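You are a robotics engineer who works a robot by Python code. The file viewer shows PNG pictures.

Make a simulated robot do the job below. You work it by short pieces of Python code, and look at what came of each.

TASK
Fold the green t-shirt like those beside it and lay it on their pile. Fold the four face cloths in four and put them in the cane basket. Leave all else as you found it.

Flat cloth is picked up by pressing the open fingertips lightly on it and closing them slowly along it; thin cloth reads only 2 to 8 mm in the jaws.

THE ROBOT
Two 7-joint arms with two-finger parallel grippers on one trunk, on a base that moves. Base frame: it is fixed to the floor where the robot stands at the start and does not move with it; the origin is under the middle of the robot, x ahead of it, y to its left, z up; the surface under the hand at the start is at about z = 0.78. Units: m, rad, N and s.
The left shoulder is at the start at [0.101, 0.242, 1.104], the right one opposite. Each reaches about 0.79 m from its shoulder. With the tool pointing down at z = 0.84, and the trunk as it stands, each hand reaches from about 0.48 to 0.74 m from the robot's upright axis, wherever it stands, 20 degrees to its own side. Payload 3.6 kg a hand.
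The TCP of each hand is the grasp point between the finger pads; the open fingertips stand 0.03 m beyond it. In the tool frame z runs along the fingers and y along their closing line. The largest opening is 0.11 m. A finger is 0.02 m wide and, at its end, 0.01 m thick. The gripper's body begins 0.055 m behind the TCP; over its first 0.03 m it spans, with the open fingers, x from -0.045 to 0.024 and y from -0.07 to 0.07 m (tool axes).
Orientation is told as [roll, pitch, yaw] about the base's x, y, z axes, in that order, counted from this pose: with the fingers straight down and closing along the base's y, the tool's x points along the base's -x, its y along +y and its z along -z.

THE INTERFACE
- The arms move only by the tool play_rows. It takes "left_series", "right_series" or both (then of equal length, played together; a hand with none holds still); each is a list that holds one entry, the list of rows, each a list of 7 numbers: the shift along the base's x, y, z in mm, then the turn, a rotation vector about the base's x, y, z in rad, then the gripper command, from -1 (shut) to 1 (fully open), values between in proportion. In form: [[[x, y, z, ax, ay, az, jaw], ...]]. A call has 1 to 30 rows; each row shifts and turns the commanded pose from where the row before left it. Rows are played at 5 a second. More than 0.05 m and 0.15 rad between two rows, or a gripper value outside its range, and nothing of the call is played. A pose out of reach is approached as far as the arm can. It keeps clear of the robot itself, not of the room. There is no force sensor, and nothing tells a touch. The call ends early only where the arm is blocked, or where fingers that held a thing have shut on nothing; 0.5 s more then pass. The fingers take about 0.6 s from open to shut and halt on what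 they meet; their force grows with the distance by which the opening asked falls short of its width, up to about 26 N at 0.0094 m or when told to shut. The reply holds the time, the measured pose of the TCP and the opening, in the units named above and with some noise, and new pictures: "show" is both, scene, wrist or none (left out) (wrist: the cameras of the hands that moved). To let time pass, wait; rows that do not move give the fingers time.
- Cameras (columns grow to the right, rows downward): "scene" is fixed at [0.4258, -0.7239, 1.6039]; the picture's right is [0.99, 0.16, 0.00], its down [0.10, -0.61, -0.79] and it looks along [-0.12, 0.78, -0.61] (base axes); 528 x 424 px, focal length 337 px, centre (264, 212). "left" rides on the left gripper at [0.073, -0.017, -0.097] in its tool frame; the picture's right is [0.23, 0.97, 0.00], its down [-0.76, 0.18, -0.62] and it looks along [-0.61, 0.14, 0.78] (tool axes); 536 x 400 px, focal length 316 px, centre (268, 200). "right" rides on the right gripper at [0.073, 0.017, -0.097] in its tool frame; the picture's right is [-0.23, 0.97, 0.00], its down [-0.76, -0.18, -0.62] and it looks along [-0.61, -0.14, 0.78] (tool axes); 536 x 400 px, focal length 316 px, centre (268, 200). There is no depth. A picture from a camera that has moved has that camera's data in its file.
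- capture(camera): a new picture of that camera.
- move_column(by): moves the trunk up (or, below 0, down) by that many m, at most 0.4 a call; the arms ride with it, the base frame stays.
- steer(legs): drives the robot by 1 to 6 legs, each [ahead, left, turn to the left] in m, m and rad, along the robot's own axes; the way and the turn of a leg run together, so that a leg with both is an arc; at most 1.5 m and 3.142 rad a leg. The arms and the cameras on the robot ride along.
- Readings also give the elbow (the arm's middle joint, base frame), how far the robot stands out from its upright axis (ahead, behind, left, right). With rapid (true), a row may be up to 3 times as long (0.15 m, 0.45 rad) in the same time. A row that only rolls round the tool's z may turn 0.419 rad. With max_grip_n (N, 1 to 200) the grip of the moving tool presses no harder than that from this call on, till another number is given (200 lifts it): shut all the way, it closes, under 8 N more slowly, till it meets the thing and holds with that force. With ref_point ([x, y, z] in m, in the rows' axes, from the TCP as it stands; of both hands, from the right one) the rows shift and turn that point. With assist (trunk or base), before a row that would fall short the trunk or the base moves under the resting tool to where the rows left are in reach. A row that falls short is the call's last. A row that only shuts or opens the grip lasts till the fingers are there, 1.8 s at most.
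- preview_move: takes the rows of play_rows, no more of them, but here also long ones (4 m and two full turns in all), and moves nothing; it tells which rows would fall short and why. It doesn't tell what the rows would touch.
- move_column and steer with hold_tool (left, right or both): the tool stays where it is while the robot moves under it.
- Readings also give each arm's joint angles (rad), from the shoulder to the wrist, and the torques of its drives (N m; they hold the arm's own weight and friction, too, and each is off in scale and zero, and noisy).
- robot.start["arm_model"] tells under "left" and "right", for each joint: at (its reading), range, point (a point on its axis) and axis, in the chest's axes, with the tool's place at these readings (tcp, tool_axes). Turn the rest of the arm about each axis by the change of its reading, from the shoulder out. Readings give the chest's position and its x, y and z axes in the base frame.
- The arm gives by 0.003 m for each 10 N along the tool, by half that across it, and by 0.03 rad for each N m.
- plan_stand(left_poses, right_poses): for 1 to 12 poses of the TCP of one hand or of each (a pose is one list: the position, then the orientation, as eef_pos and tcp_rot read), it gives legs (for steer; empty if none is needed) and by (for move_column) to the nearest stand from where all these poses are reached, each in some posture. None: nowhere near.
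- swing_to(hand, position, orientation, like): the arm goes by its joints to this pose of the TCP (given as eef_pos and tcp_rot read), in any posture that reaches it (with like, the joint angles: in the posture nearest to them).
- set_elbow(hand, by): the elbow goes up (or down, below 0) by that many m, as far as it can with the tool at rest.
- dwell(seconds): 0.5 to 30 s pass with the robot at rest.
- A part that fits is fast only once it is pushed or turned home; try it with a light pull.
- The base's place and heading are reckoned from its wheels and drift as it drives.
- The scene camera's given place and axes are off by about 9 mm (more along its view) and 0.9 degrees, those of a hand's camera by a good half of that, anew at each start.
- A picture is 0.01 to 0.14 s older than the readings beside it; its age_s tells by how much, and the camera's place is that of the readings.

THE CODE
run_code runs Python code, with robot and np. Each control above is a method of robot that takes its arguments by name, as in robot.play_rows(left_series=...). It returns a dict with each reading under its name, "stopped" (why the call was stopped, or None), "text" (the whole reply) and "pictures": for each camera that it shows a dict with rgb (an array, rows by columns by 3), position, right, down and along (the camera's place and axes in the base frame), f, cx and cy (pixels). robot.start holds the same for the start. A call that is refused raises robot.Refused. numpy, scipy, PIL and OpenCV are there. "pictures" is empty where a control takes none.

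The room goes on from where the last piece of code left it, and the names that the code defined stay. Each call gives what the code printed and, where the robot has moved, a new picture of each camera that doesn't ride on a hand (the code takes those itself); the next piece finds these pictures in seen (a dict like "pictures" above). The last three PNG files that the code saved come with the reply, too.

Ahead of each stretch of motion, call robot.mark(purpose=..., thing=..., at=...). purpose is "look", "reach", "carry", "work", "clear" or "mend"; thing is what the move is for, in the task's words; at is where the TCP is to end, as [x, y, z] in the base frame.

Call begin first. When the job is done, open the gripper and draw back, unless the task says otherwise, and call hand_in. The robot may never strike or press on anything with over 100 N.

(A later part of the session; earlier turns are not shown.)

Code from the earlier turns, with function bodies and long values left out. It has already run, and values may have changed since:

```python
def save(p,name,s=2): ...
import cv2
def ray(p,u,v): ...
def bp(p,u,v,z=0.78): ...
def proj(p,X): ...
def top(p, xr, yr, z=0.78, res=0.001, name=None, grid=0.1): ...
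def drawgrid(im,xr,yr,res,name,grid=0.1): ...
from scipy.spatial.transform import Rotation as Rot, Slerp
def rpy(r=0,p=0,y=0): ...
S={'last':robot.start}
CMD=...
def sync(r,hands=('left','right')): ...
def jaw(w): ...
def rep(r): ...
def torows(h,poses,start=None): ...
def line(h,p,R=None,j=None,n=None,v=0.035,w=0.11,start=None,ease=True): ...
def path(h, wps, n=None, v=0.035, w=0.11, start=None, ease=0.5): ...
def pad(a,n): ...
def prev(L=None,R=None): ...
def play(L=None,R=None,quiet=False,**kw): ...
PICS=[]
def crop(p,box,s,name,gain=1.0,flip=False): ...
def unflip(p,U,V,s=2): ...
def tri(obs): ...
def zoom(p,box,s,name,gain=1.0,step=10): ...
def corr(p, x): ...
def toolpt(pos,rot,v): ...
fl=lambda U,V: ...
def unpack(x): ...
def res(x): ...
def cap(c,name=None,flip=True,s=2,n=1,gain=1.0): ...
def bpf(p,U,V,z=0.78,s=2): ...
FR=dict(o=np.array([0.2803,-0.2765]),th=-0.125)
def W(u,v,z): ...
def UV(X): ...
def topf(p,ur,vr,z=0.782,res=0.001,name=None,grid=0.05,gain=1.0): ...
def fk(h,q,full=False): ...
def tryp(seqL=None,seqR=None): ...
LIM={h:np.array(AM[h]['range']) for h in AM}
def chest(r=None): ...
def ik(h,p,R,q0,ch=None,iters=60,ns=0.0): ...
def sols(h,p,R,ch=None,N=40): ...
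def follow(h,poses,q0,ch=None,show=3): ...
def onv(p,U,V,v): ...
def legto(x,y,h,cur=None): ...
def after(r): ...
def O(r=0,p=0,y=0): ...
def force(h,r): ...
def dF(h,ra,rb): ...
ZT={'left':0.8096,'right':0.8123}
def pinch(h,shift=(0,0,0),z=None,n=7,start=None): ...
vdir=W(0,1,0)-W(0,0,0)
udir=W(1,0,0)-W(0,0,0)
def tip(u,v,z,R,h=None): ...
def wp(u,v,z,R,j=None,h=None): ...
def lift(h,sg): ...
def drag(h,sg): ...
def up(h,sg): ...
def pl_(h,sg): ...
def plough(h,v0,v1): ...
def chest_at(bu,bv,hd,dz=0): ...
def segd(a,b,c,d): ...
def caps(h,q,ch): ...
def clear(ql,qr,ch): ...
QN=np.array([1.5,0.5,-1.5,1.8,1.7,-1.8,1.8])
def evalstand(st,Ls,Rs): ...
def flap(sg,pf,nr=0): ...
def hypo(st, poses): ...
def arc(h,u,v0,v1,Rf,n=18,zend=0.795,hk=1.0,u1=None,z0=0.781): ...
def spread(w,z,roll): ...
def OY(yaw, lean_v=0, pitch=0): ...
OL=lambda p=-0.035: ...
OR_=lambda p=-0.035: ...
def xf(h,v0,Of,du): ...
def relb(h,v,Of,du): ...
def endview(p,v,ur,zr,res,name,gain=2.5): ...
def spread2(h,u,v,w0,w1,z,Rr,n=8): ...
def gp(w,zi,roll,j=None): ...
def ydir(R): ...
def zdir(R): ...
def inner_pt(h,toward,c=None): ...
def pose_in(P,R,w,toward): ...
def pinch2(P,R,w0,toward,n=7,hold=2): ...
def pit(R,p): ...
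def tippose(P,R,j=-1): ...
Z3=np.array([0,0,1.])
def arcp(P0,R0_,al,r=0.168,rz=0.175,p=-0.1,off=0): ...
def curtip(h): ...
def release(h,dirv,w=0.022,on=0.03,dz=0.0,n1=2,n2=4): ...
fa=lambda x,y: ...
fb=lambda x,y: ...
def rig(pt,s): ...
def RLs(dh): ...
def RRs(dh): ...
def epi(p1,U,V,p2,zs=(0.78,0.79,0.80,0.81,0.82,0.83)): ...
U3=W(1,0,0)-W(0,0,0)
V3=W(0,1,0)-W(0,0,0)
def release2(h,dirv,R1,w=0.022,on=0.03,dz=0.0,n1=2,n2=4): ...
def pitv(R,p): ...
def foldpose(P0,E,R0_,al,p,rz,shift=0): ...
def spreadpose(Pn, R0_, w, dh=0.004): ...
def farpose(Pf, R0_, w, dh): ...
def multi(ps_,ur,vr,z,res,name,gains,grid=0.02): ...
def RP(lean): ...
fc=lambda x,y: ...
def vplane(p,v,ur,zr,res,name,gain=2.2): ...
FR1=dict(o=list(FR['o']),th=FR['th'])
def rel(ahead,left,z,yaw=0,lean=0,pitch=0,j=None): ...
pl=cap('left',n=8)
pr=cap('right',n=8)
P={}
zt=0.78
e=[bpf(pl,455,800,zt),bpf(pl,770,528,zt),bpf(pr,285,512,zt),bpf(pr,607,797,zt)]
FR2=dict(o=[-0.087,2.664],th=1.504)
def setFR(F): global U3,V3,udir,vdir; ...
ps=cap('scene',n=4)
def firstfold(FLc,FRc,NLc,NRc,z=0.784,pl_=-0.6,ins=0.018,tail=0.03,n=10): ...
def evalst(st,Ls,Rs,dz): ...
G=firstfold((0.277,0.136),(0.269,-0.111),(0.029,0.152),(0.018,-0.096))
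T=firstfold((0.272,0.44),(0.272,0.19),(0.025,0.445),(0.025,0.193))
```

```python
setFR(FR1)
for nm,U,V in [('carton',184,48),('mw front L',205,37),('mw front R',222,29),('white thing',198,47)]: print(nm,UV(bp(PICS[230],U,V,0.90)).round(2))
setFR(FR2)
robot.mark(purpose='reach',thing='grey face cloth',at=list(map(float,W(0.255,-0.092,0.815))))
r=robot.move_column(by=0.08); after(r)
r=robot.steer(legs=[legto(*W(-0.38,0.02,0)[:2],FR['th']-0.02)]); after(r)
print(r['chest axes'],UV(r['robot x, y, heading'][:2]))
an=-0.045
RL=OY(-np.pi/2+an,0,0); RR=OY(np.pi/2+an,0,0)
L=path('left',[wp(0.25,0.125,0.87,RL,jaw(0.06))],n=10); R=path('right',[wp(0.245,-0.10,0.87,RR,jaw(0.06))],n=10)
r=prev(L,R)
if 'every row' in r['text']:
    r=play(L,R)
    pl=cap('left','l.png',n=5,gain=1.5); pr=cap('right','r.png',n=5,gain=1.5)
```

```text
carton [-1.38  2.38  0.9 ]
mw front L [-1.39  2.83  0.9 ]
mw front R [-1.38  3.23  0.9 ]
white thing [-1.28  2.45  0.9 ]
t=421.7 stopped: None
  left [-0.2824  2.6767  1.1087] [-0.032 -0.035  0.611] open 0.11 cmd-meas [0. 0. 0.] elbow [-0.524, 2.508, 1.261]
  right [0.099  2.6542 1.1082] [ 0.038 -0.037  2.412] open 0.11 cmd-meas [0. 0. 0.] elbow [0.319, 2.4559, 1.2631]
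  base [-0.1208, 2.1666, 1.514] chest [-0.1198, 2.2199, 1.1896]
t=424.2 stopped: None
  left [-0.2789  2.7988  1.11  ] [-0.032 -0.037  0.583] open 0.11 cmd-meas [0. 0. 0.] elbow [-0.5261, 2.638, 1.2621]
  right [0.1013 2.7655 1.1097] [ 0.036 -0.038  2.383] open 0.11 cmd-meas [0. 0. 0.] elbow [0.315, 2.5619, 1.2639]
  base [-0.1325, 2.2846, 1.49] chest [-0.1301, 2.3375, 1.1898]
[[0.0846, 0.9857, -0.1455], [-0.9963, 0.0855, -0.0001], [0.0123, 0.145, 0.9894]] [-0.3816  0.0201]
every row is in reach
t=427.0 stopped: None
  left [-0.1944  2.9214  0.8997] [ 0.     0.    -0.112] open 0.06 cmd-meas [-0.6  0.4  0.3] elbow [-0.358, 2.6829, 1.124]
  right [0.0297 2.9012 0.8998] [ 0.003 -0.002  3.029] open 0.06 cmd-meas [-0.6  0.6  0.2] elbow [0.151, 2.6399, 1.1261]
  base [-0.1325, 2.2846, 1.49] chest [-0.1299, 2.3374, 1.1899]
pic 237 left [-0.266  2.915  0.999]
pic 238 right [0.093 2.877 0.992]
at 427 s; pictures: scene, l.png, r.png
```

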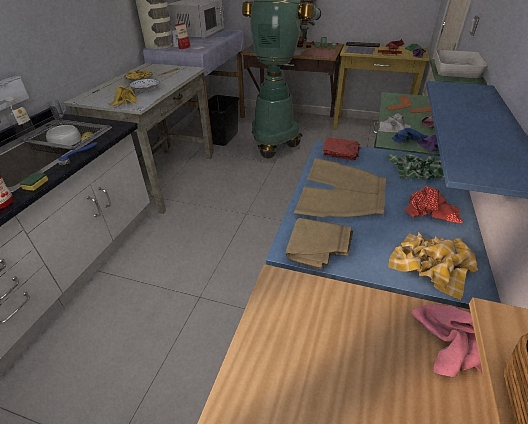

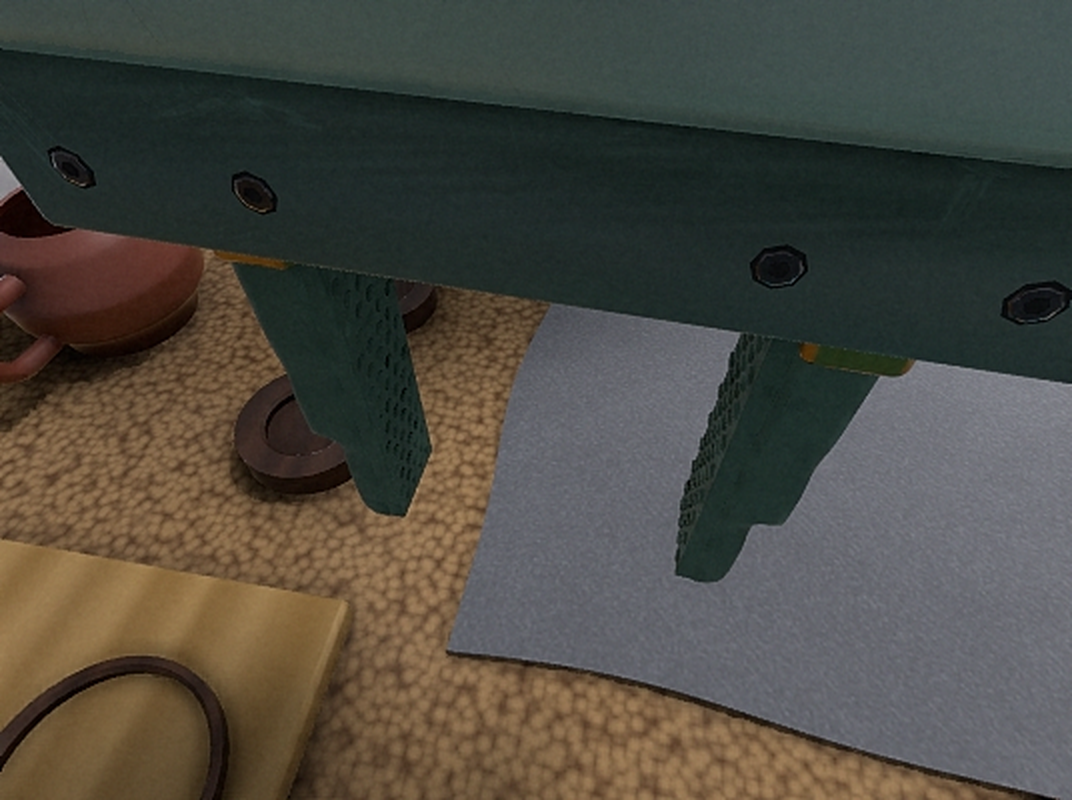

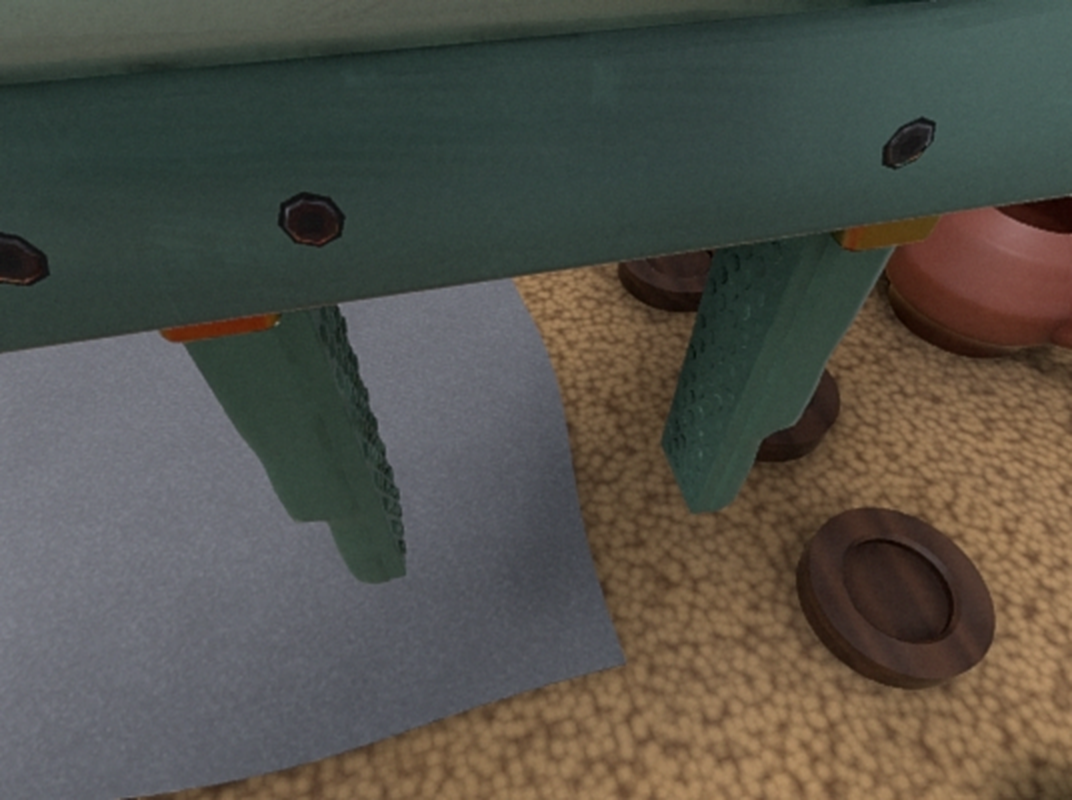

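```python
def ncc_height(p1,p2,ur,vr,zs,res=0.001,mx=12):
    out=[]
    for z in zs:
        a=cv2.cvtColor(topf(p1,ur,vr,z=z,res=res),cv2.COLOR_RGB2GRAY).astype(np.float32)
        b=cv2.cvtColor(topf(p2,(ur[0]-mx*res,ur[1]+mx*res),(vr[0]-mx*res,vr[1]+mx*res),z=z,res=res),cv2.COLOR_RGB2GRAY).astype(np.float32)
        a-=cv2.GaussianBlur(a,(0,0),5); b-=cv2.GaussianBlur(b,(0,0),5)
        m=cv2.matchTemplate(b,a,cv2.TM_CCOEFF_NORMED); iy,ix=np.unravel_index(m.argmax(),m.shape)
        out.append((z,round(float(m.max()),2),iy-mx,ix-mx))
    return out
print(ncc_height(pl,pr,(0.29,0.325),(-0.005,0.05),[0.775,0.78,0.785,0.79,0.795]))
for z in (0.78,0.785,0.79):
    print(z,UV(bpf(pl,447,650,z)).round(4),UV(bpf(PICS[234],360,362,z)).round(4),UV(bpf(pr,625,663,z)).round(4),UV(bpf(PICS[235],699,358,z)).round(4))
multi([pl,pr],(0.15,0.42),(-0.16,0.2),0.784,0.0005,'c.png',[1.6,1.6])
```

```text
[(0.775, 0.58, np.int64(-2), np.int64(-6)), (0.78, 0.56, np.int64(-2), np.int64(3)), (0.785, 0.6, np.int64(-1), np.int64(11)), (0.79, 0.2, np.int64(-11), np.int64(-6)), (0.795, 0.27, np.int64(-12), np.int64(7))]
0.78 [0.2805 0.1337 0.78  ] [0.2791 0.1344 0.78  ] [ 0.269  -0.1139  0.78  ] [ 0.2724 -0.1092  0.78  ]
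0.785 [0.2795 0.1351 0.785 ] [0.2742 0.136  0.785 ] [ 0.268  -0.1151  0.785 ] [ 0.2677 -0.111   0.785 ]
0.79 [0.2786 0.1365 0.79  ] [0.2694 0.1376 0.79  ] [ 0.2669 -0.1163  0.79  ] [ 0.2629 -0.1128  0.79  ]
at 427 s; pictures: c.png
```

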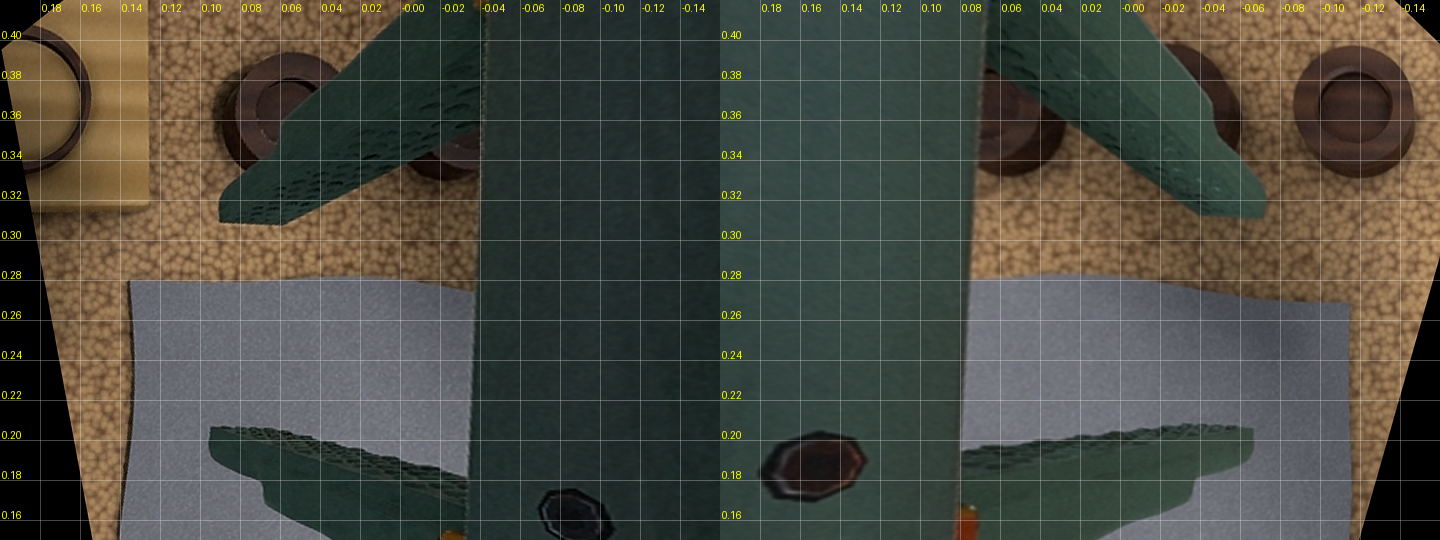

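```python
def setup_fold(FLc,FRc,NLc,NRc):
    FLc,FRc,NLc,NRc=[np.array(x,float) for x in (FLc,FRc,NLc,NRc)]
    a=(FLc+FRc-NLc-NRc); a/=np.linalg.norm(a); b=np.array([-a[1],a[0]]); an=np.arctan2(a[1],a[0])
    return dict(F={'left':FLc,'right':FRc},N={'left':NLc,'right':NRc},a=a,b=b,an=an,A=W(*a,0)-W(0,0,0),B=W(*b,0)-W(0,0,0),
                R={'left':OY(-np.pi/2+an,0,0),'right':OY(np.pi/2+an,0,0)})
SG={'left':1,'right':-1}
def pinchpt(F,h,z,tail=0.032,ins=0.018): return W(*(F['F'][h]-F['a']*tail-F['b']*ins*SG[h]),z+ZT[h]-0.81)
F=setup_fold((0.280,0.134),(0.269,-0.114),(0.029,0.150),(0.018,-0.097)); op=0.027
seq={}
for h in ('left','right'):
    P_=pinchpt(F,h,0.7805); R_=F['R'][h]
    s_=path(h,[pose_in(P_+Z3*0.03,R_,op,-F['A']),pose_in(P_+Z3*0.006,R_,op,-F['A'])],n=5)
    seq[h]=s_+line(h,*pose_in(P_,R_,op,-F['A']),n=2,start=s_[-1])
r=prev(seq['left'],seq['right'])
if 'every row' in r['text']:
    r=play(seq['left'],seq['right'])
    pl=cap('left','l.png',n=3,gain=1.7); pr=cap('right','r.png',n=3,gain=1.7)
```

```text
left hand would fall short: row 4, 5 (row 4: the arm is stretched; short by 0.008 m and 0.0 rad; the last pose is in reach with the trunk moved by -0.1 m; with assist the robot looks for a place from which the rows are in reach)
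right hand would fall short: row 5 (row 5: the arm is stretched; short by 0.005 m and 0.0 rad; the last pose is in reach with the trunk moved by -0.1 m; with assist the robot looks for a place from which the rows are in reach)
at 427 s; pictures: scene
```

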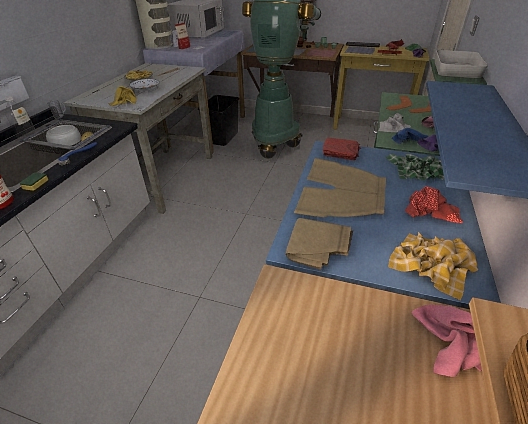

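```python
r=robot.steer(legs=[[0.035,0,0]]); after(r)
for h in ('left','right'):
    P_=pinchpt(F,h,0.7805); R_=F['R'][h]
    s_=path(h,[pose_in(P_+Z3*0.03,R_,op,-F['A']),pose_in(P_+Z3*0.006,R_,op,-F['A'])],n=5)
    seq[h]=s_+line(h,*pose_in(P_,R_,op,-F['A']),n=2,start=s_[-1])
r=prev(seq['left'],seq['right'])
if 'every row' in r['text']:
    r=play(seq['left'],seq['right'])
    pl=cap('left','l.png',n=3,gain=1.7); pr=cap('right','r.png',n=3,gain=1.7)
```

```text
t=428.2 stopped: None
  left [-0.1925  2.9561  0.9005] [ 0.     0.    -0.112] open 0.06 cmd-meas [0. 0. 0.] elbow [-0.3551, 2.718, 1.1239]
  right [0.0316 2.9361 0.9001] [ 0.003 -0.002  3.03 ] open 0.06 cmd-meas [0. 0. 0.] elbow [0.154, 2.6762, 1.1267]
  base [-0.1339, 2.3197, 1.482] chest [-0.1273, 2.3721, 1.1899]
every row is in reach
t=430.0 stopped: None
  left [-0.1863  2.9318  0.8094] [-0.002 -0.001 -0.131] open 0.0271 cmd-meas [-0.3 -0.2  0.7] elbow [-0.348, 2.7038, 1.0761]
  right [0.0252 2.9087 0.8127] [0.003 0.002 3.009] open 0.0271 cmd-meas [-0.8  0.1  0.1] elbow [0.156, 2.662, 1.08]
  base [-0.1339, 2.3196, 1.482] chest [-0.1272, 2.3723, 1.1899]
pic 239 left [-0.258  2.927  0.908]
pic 240 right [0.088 2.884 0.906]
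at 430 s; pictures: scene, l.png, r.png
```

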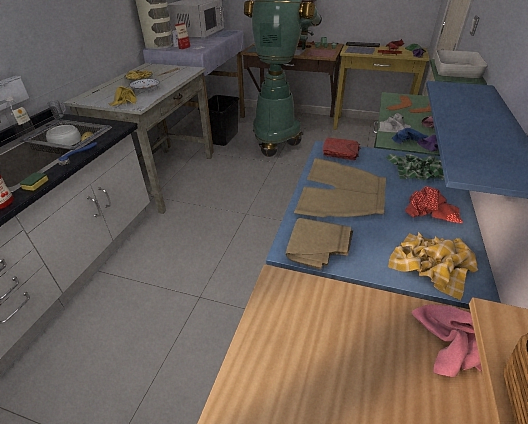

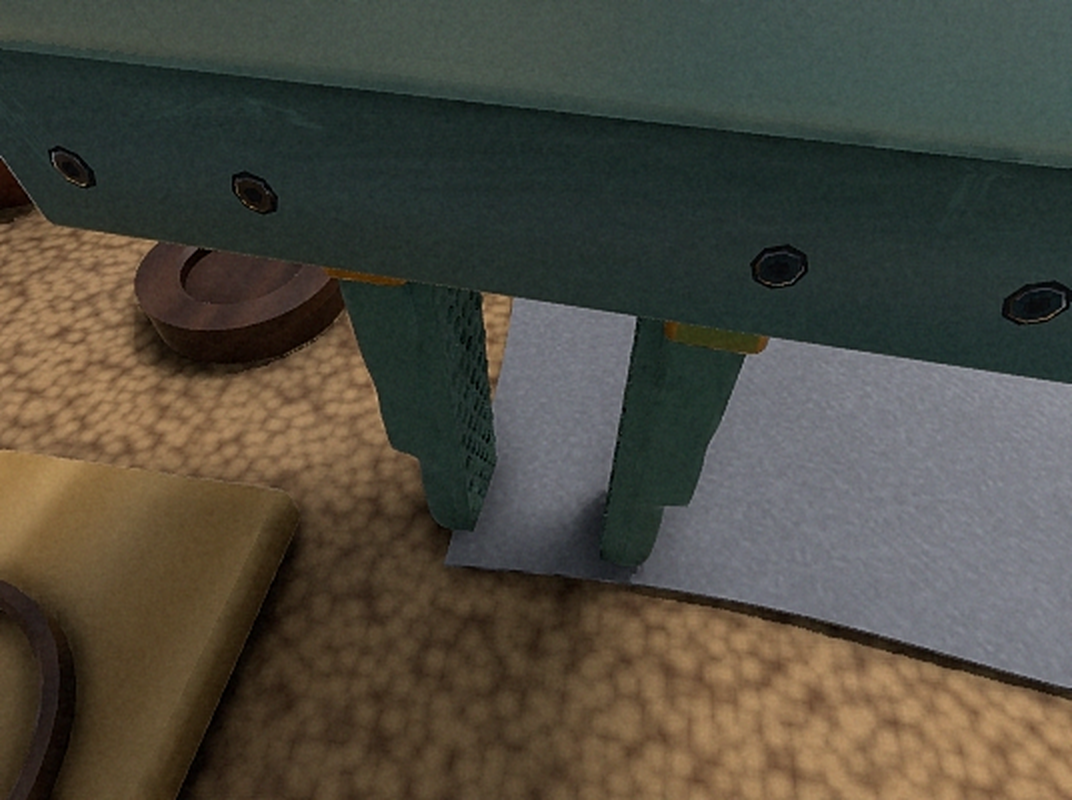

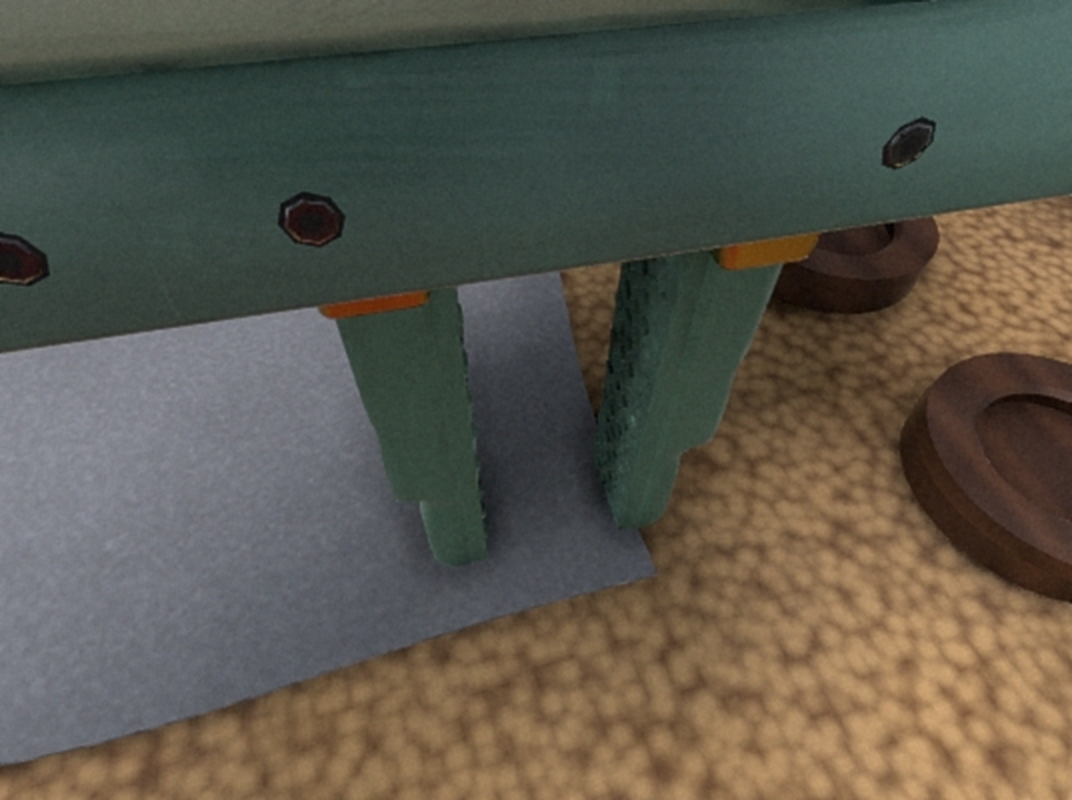

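```python
for h in ('left','right'):
    seq[h]=line(h,*pose_in(pinchpt(F,h,0.778,tail=0.034),F['R'][h],op,-F['A']),n=2)
r=play(seq['left'],seq['right'])
```

```text
t=430.7 stopped: None
  left [-0.1869  2.9296  0.8074] [-0.002  0.    -0.131] open 0.0271 cmd-meas [0.  0.  0.2] elbow [-0.351, 2.703, 1.074]
  right [0.0245 2.9072 0.8104] [0.002 0.002 3.009] open 0.0271 cmd-meas [-0.3 -0.4 -0.1] elbow [0.1572, 2.6611, 1.078]
  base [-0.1339, 2.3196, 1.482] chest [-0.1272, 2.3723, 1.1899]
at 431 s; pictures: scene
```

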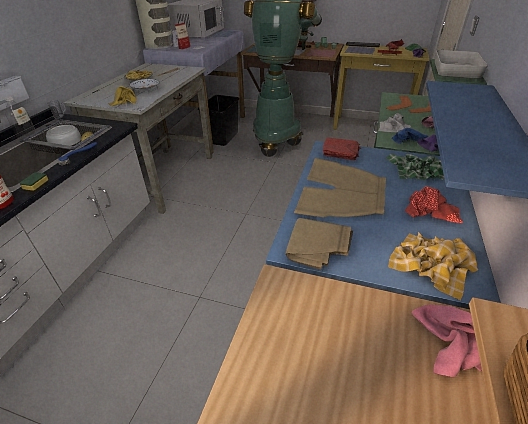

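```python
def lagz(r,h): return r[h+'_eef_pos'][2]-CMD[h]['p'][2]
def touch(hands,want=0.0012,step=0.002,maxn=5):
    r=S['last']
    for k in range(maxn):
        sq={}
        for h in hands:
            l=lagz(r,h)
            if l<want-0.0005:
                d=step if l<0.0004 else want-l
                sq[h]=line(h,CMD[h]['p']-Z3*d,n=1)
        if not sq: break
        r=play(sq.get('left'),sq.get('right'),quiet=True)
        print({h:(round(CMD[h]['p'][2],4),round(lagz(r,h)*1000,1)) for h in hands})
    return r
r=touch(['left','right'])
pl=cap('left','l.png',n=3,gain=1.7); pr=cap('right','r.png',n=3,gain=1.7)
```

```text
{'left': (np.float64(0.8056), np.float64(1.3)), 'right': (np.float64(0.8083), np.float64(1.0))}
pic 241 left [-0.258  2.925  0.906]
pic 242 right [0.087 2.881 0.902]
at 431 s; pictures: scene, l.png, r.png
```

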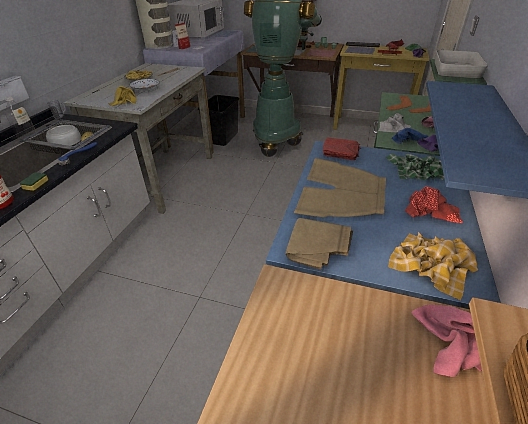

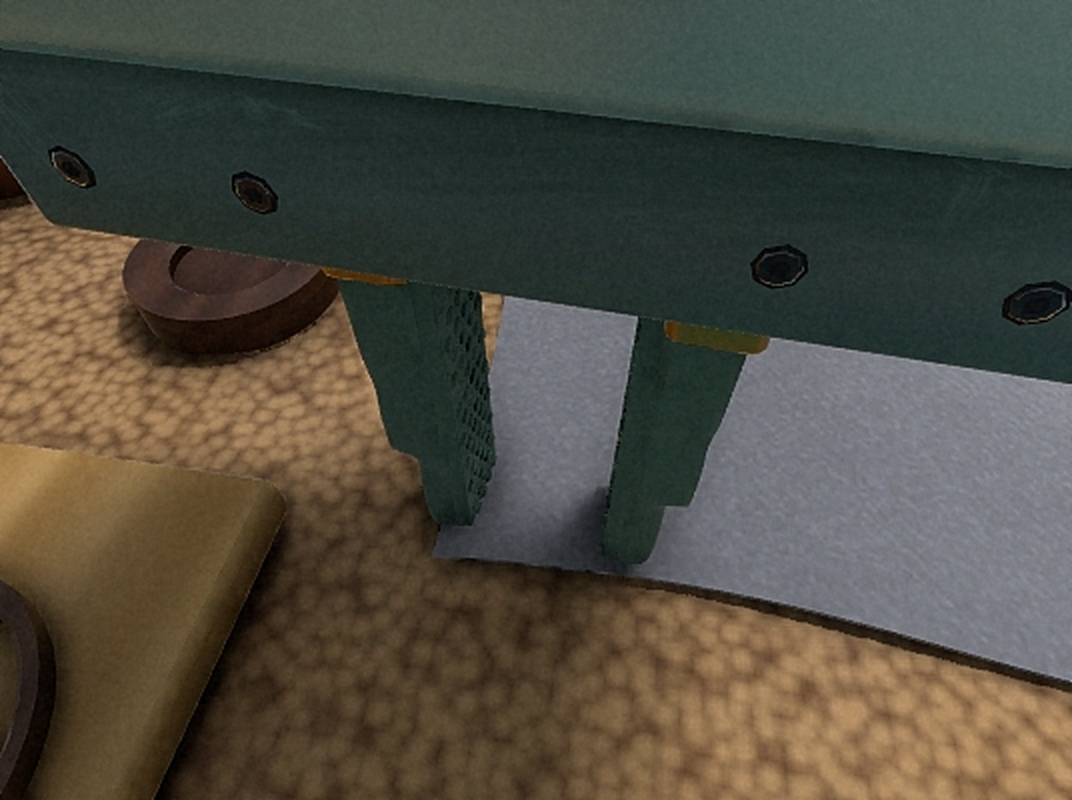

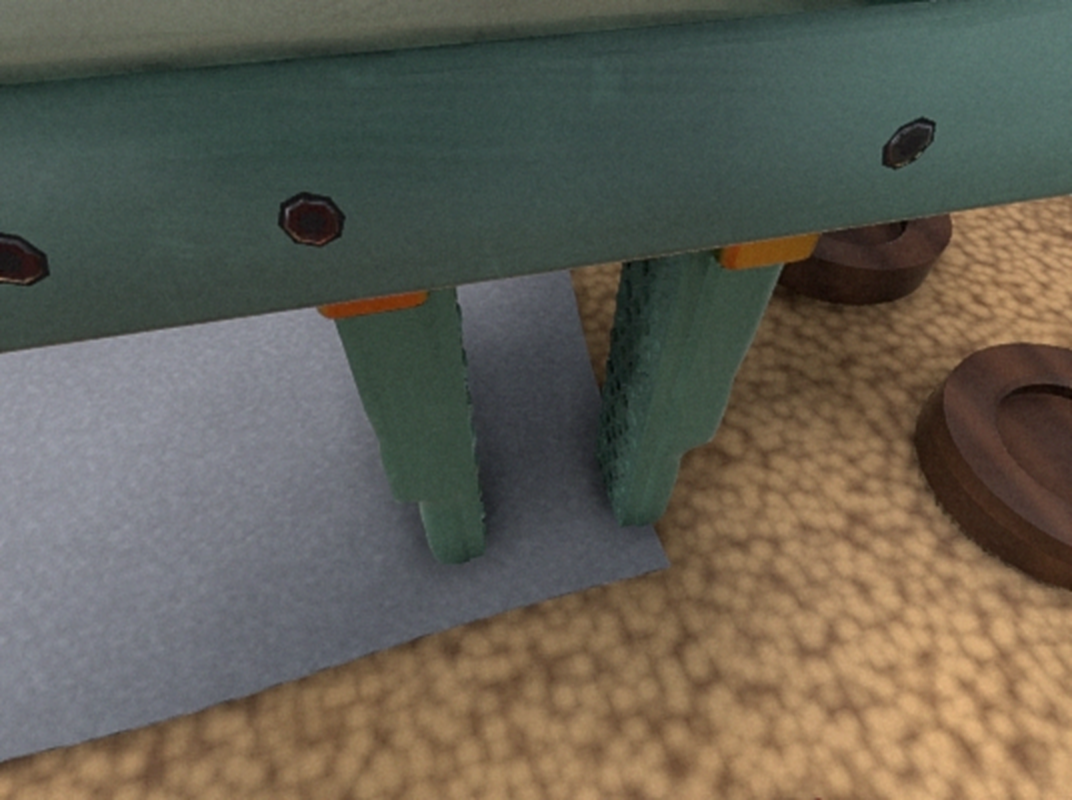

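```python
PP={h:inner_pt(h,-F['A']) for h in ('left','right')}
for h in PP: seq[h]=pinch2(PP[h],F['R'][h],op,-F['A'],n=5)
robot.mark(purpose='work',thing='grey face cloth: pinch the far corners',at=list(map(float,seq['right'][-1][0])))
r=play(seq['left'],seq['right'])
pl=cap('left','l.png',n=3,gain=1.7); pr=cap('right','r.png',n=3,gain=1.7)
```

```text
t=432.7 stopped: None
  left [-0.1884  2.9175  0.8069] [ 0.004  0.    -0.129] open 0.0 cmd-meas [-0.3 -1.3 -1.3] elbow [-0.3699, 2.7029, 1.0712]
  right [0.0234 2.894  0.8097] [-0.005 -0.002  3.009] open 0.0 cmd-meas [-1.  -0.5 -1.4] elbow [0.175, 2.6579, 1.076]
  base [-0.1339, 2.3197, 1.482] chest [-0.1271, 2.372, 1.1899]
pic 243 left [-0.26   2.912  0.906]
pic 244 right [0.086 2.868 0.902]
at 433 s; pictures: scene, l.png, r.png
```

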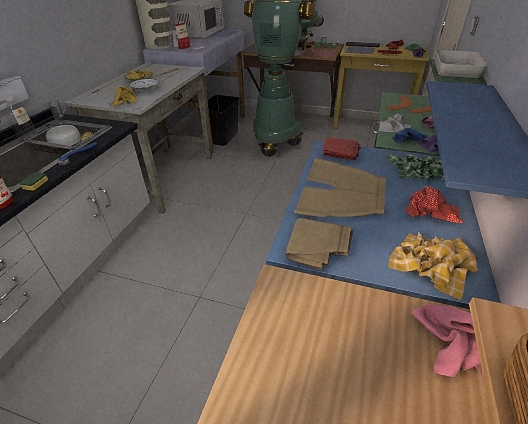

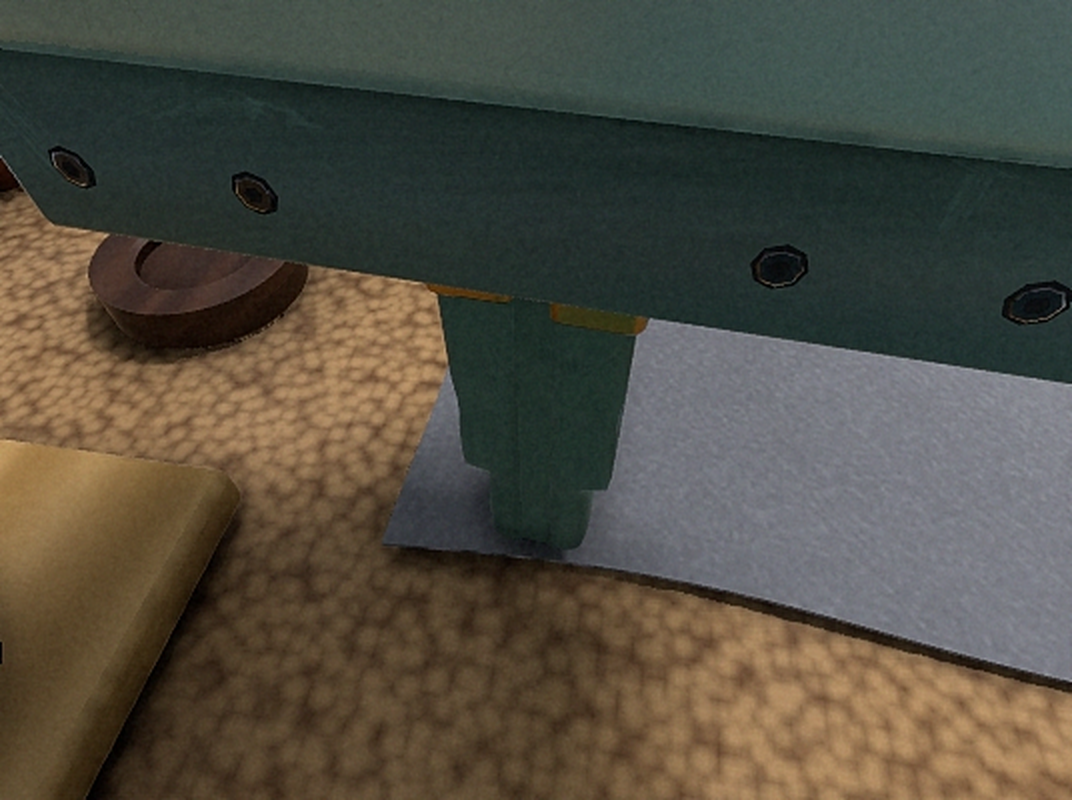

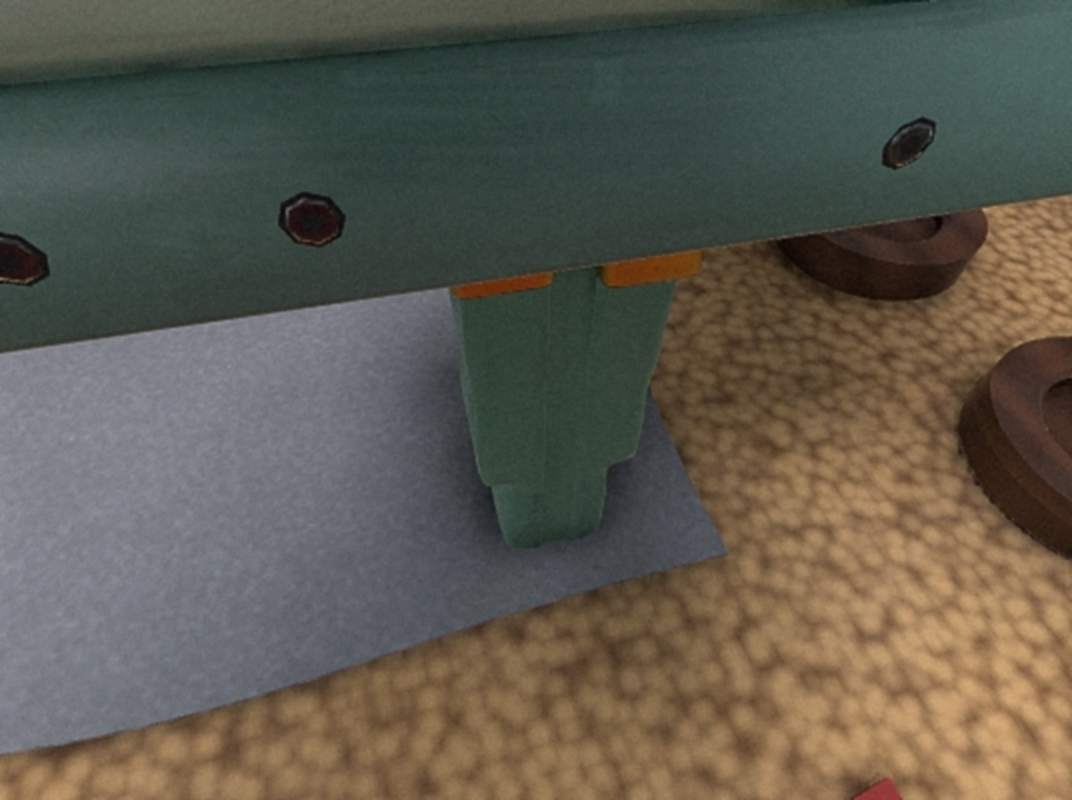

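```python
op=0.05
def pitF(F,h,p): return Rot.from_rotvec(F['B']*p)*F['R'][h]
for h in ('left','right'):
    P_=pinchpt(F,h,0.7757,tail=0.049); R_=pitF(F,h,0.02)
    s_=line(h,CMD[h]['p']+Z3*0.008,n=1)
    s_+=line(h,*pose_in(P_+Z3*0.008,R_,op,-F['A']),n=3,start=s_[-1])
    s_+=line(h,*pose_in(P_,R_,op,-F['A']),n=2,start=s_[-1])
    seq[h]=s_; PP[h]=P_
robot.mark(purpose='mend',thing='grey face cloth: pinch the far corners',at=list(map(float,seq['right'][-1][0])))
r=play(seq['left'],seq['right'])
pl=cap('left','l0.png',n=2,gain=1.7)
for h in PP: seq[h]=pinch2(PP[h],pitF(F,h,0.02),op,-F['A'],n=9)
r=play(seq['left'],seq['right'])
pl=cap('left','l.png',n=3,gain=1.7); pr=cap('right','r.png',n=3,gain=1.7)
```

```text
t=434.2 stopped: None
  left [-0.1869  2.9262  0.8072] [-0.014  0.003 -0.131] open 0.0505 cmd-meas [-0.4  0.5 -2.4] elbow [-0.3498, 2.7031, 1.0731]
  right [0.0233 2.9035 0.8095] [0.016 0.004 3.009] open 0.0508 cmd-meas [ 0.5  0.5 -2. ] elbow [0.1552, 2.661, 1.077]
  base [-0.1339, 2.3196, 1.482] chest [-0.127, 2.371, 1.1901]
pic 245 left [-0.258  2.923  0.907]
t=436.4 stopped: None
  left [-0.1908  2.9024  0.8066] [-0.016 -0.004 -0.138] open 0.0 cmd-meas [ 0.2 -0.4 -1.3] elbow [-0.3843, 2.7031, 1.073]
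  right [0.0207 2.8797 0.8098] [0.018 0.002 3.007] open 0.0 cmd-meas [-0.2 -0.5 -1.8] elbow [0.183, 2.6561, 1.0791]
  base [-0.1339, 2.3196, 1.482] chest [-0.1268, 2.3719, 1.1906]
pic 246 left [-0.262  2.9    0.905]
pic 247 right [0.083 2.856 0.903]
at 436 s; pictures: scene, l0.png, l.png, r.png
```

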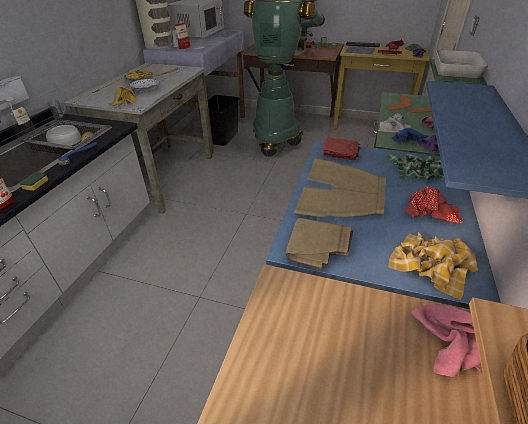

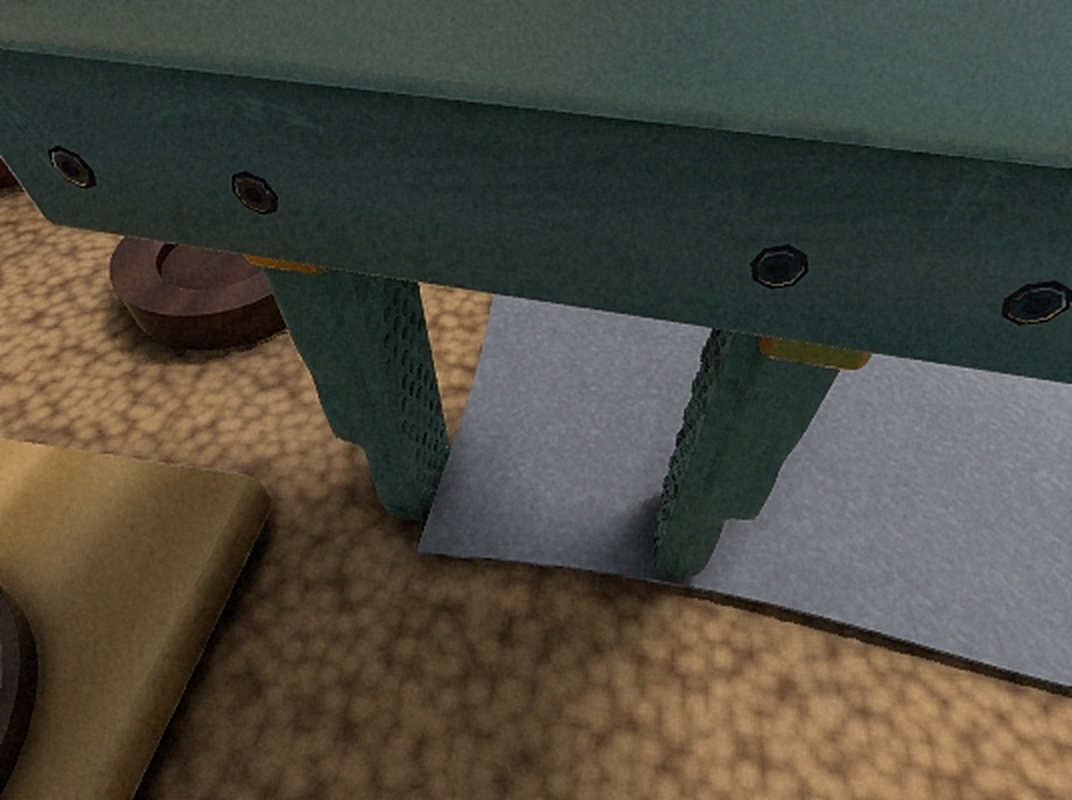

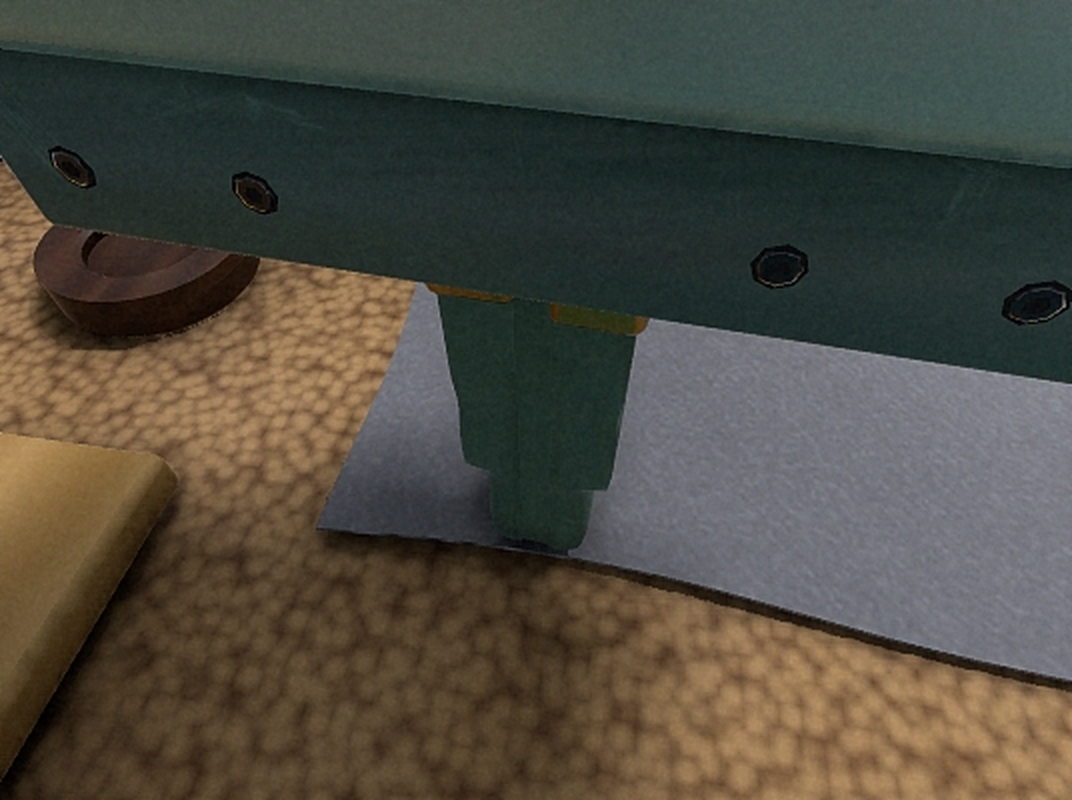

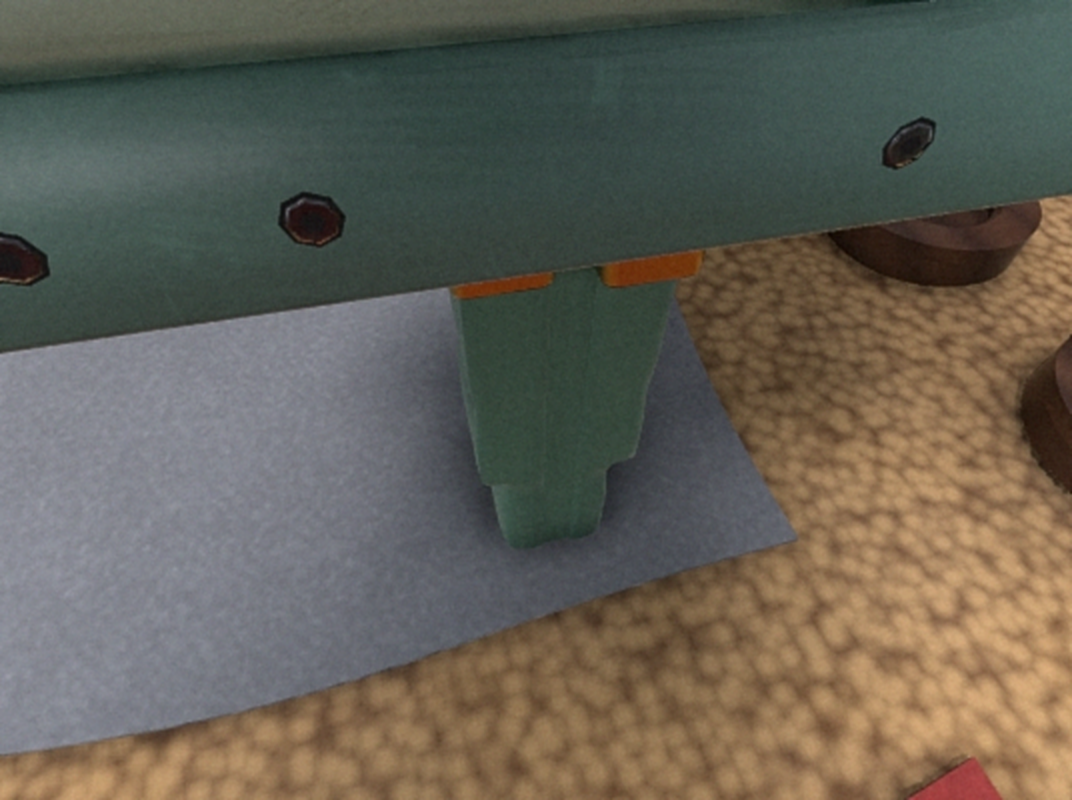

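```python
c0l=UV(bpf(pl,317,527,0.78)); c0r=UV(bpf(pr,798,539,0.78)); print(c0l,c0r)
for h in PP: seq[h]=line(h,CMD[h]['p']+F['A']*0.012,n=4)
r=play(seq['left'],seq['right'])
pl=cap('left','l.png',n=3,gain=1.7); pr=cap('right','r.png',n=3,gain=1.7)
```

```text
[0.279  0.1338 0.78  ] [ 0.2714 -0.1156  0.78  ]
t=437.6 stopped: None
  left [-0.1898  2.9111  0.8068] [-0.024 -0.002 -0.134] open 0.0 cmd-meas [ 0.8  2.8 -1.5] elbow [-0.369, 2.703, 1.074]
  right [0.0219 2.8885 0.8099] [0.021 0.002 3.009] open 0.0 cmd-meas [ 0.2  2.6 -1.9] elbow [0.1718, 2.6581, 1.0779]
  base [-0.1339, 2.3196, 1.482] chest [-0.1273, 2.3705, 1.1904]
pic 248 left [-0.261  2.909  0.906]
pic 249 right [0.085 2.865 0.903]
at 438 s; pictures: scene, l.png, r.png
```

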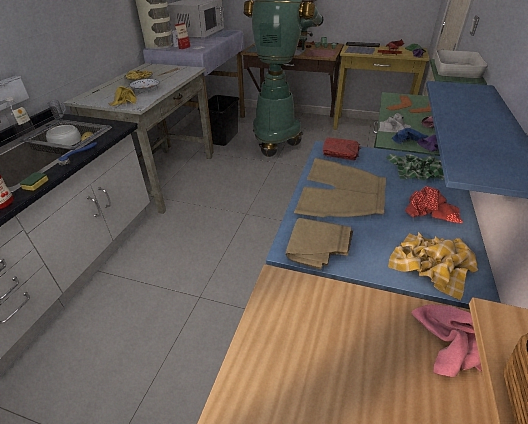

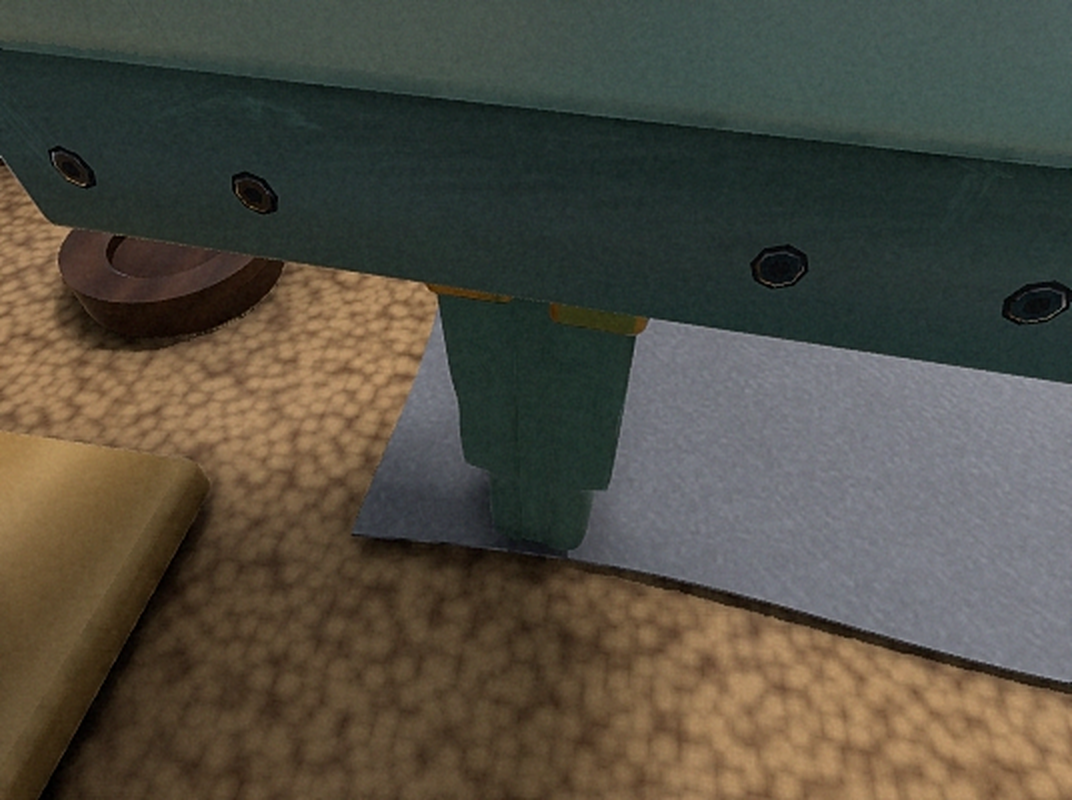

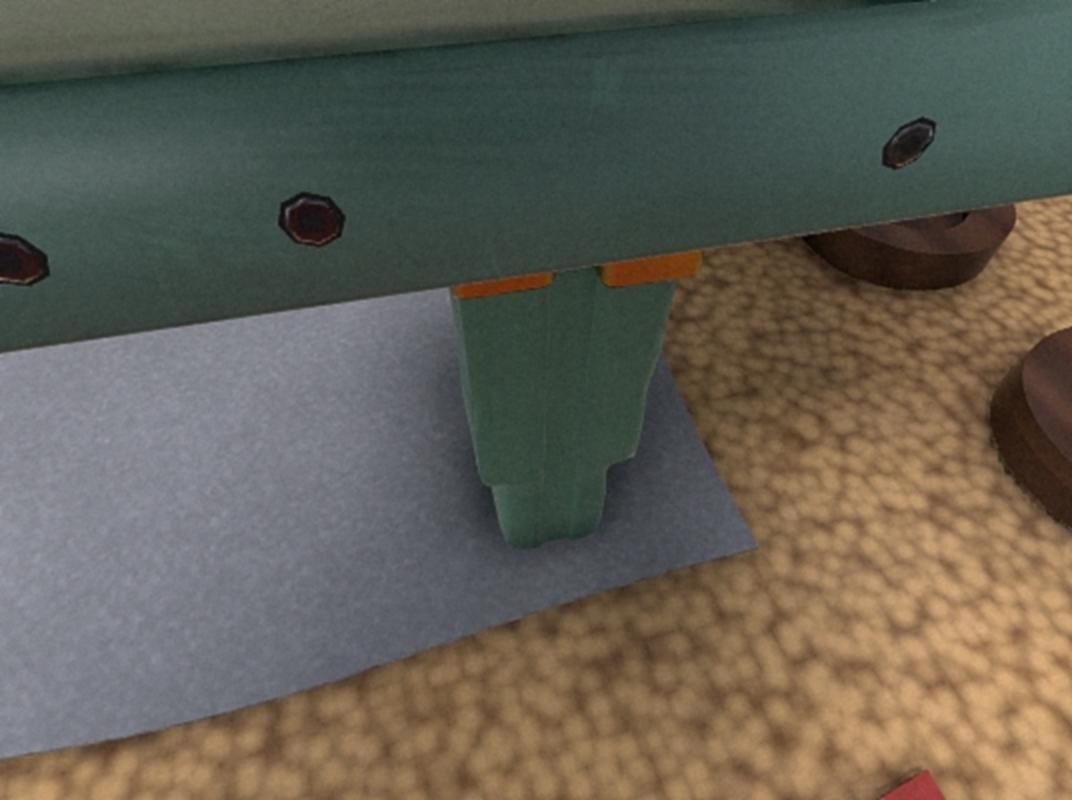

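```python
multi([PICS[239],PICS[241],PICS[243],PICS[246],PICS[248]],(0.20,0.31),(0.10,0.16),0.778,0.0002,'a.png',[2.2]*5,grid=0.01)
multi([PICS[240],PICS[242],PICS[244],PICS[247],PICS[249]],(0.20,0.31),(-0.14,-0.08),0.778,0.0002,'b.png',[2.0]*5,grid=0.01)
pl=cap('left',n=10); crop(pl,(536-340,400-310,536-160,400-230),8,'c.png',gain=2.5,flip=True)
```

```text
pic 250 left [-0.261  2.909  0.906]
at 438 s; pictures: a.png, b.png, c.png
```

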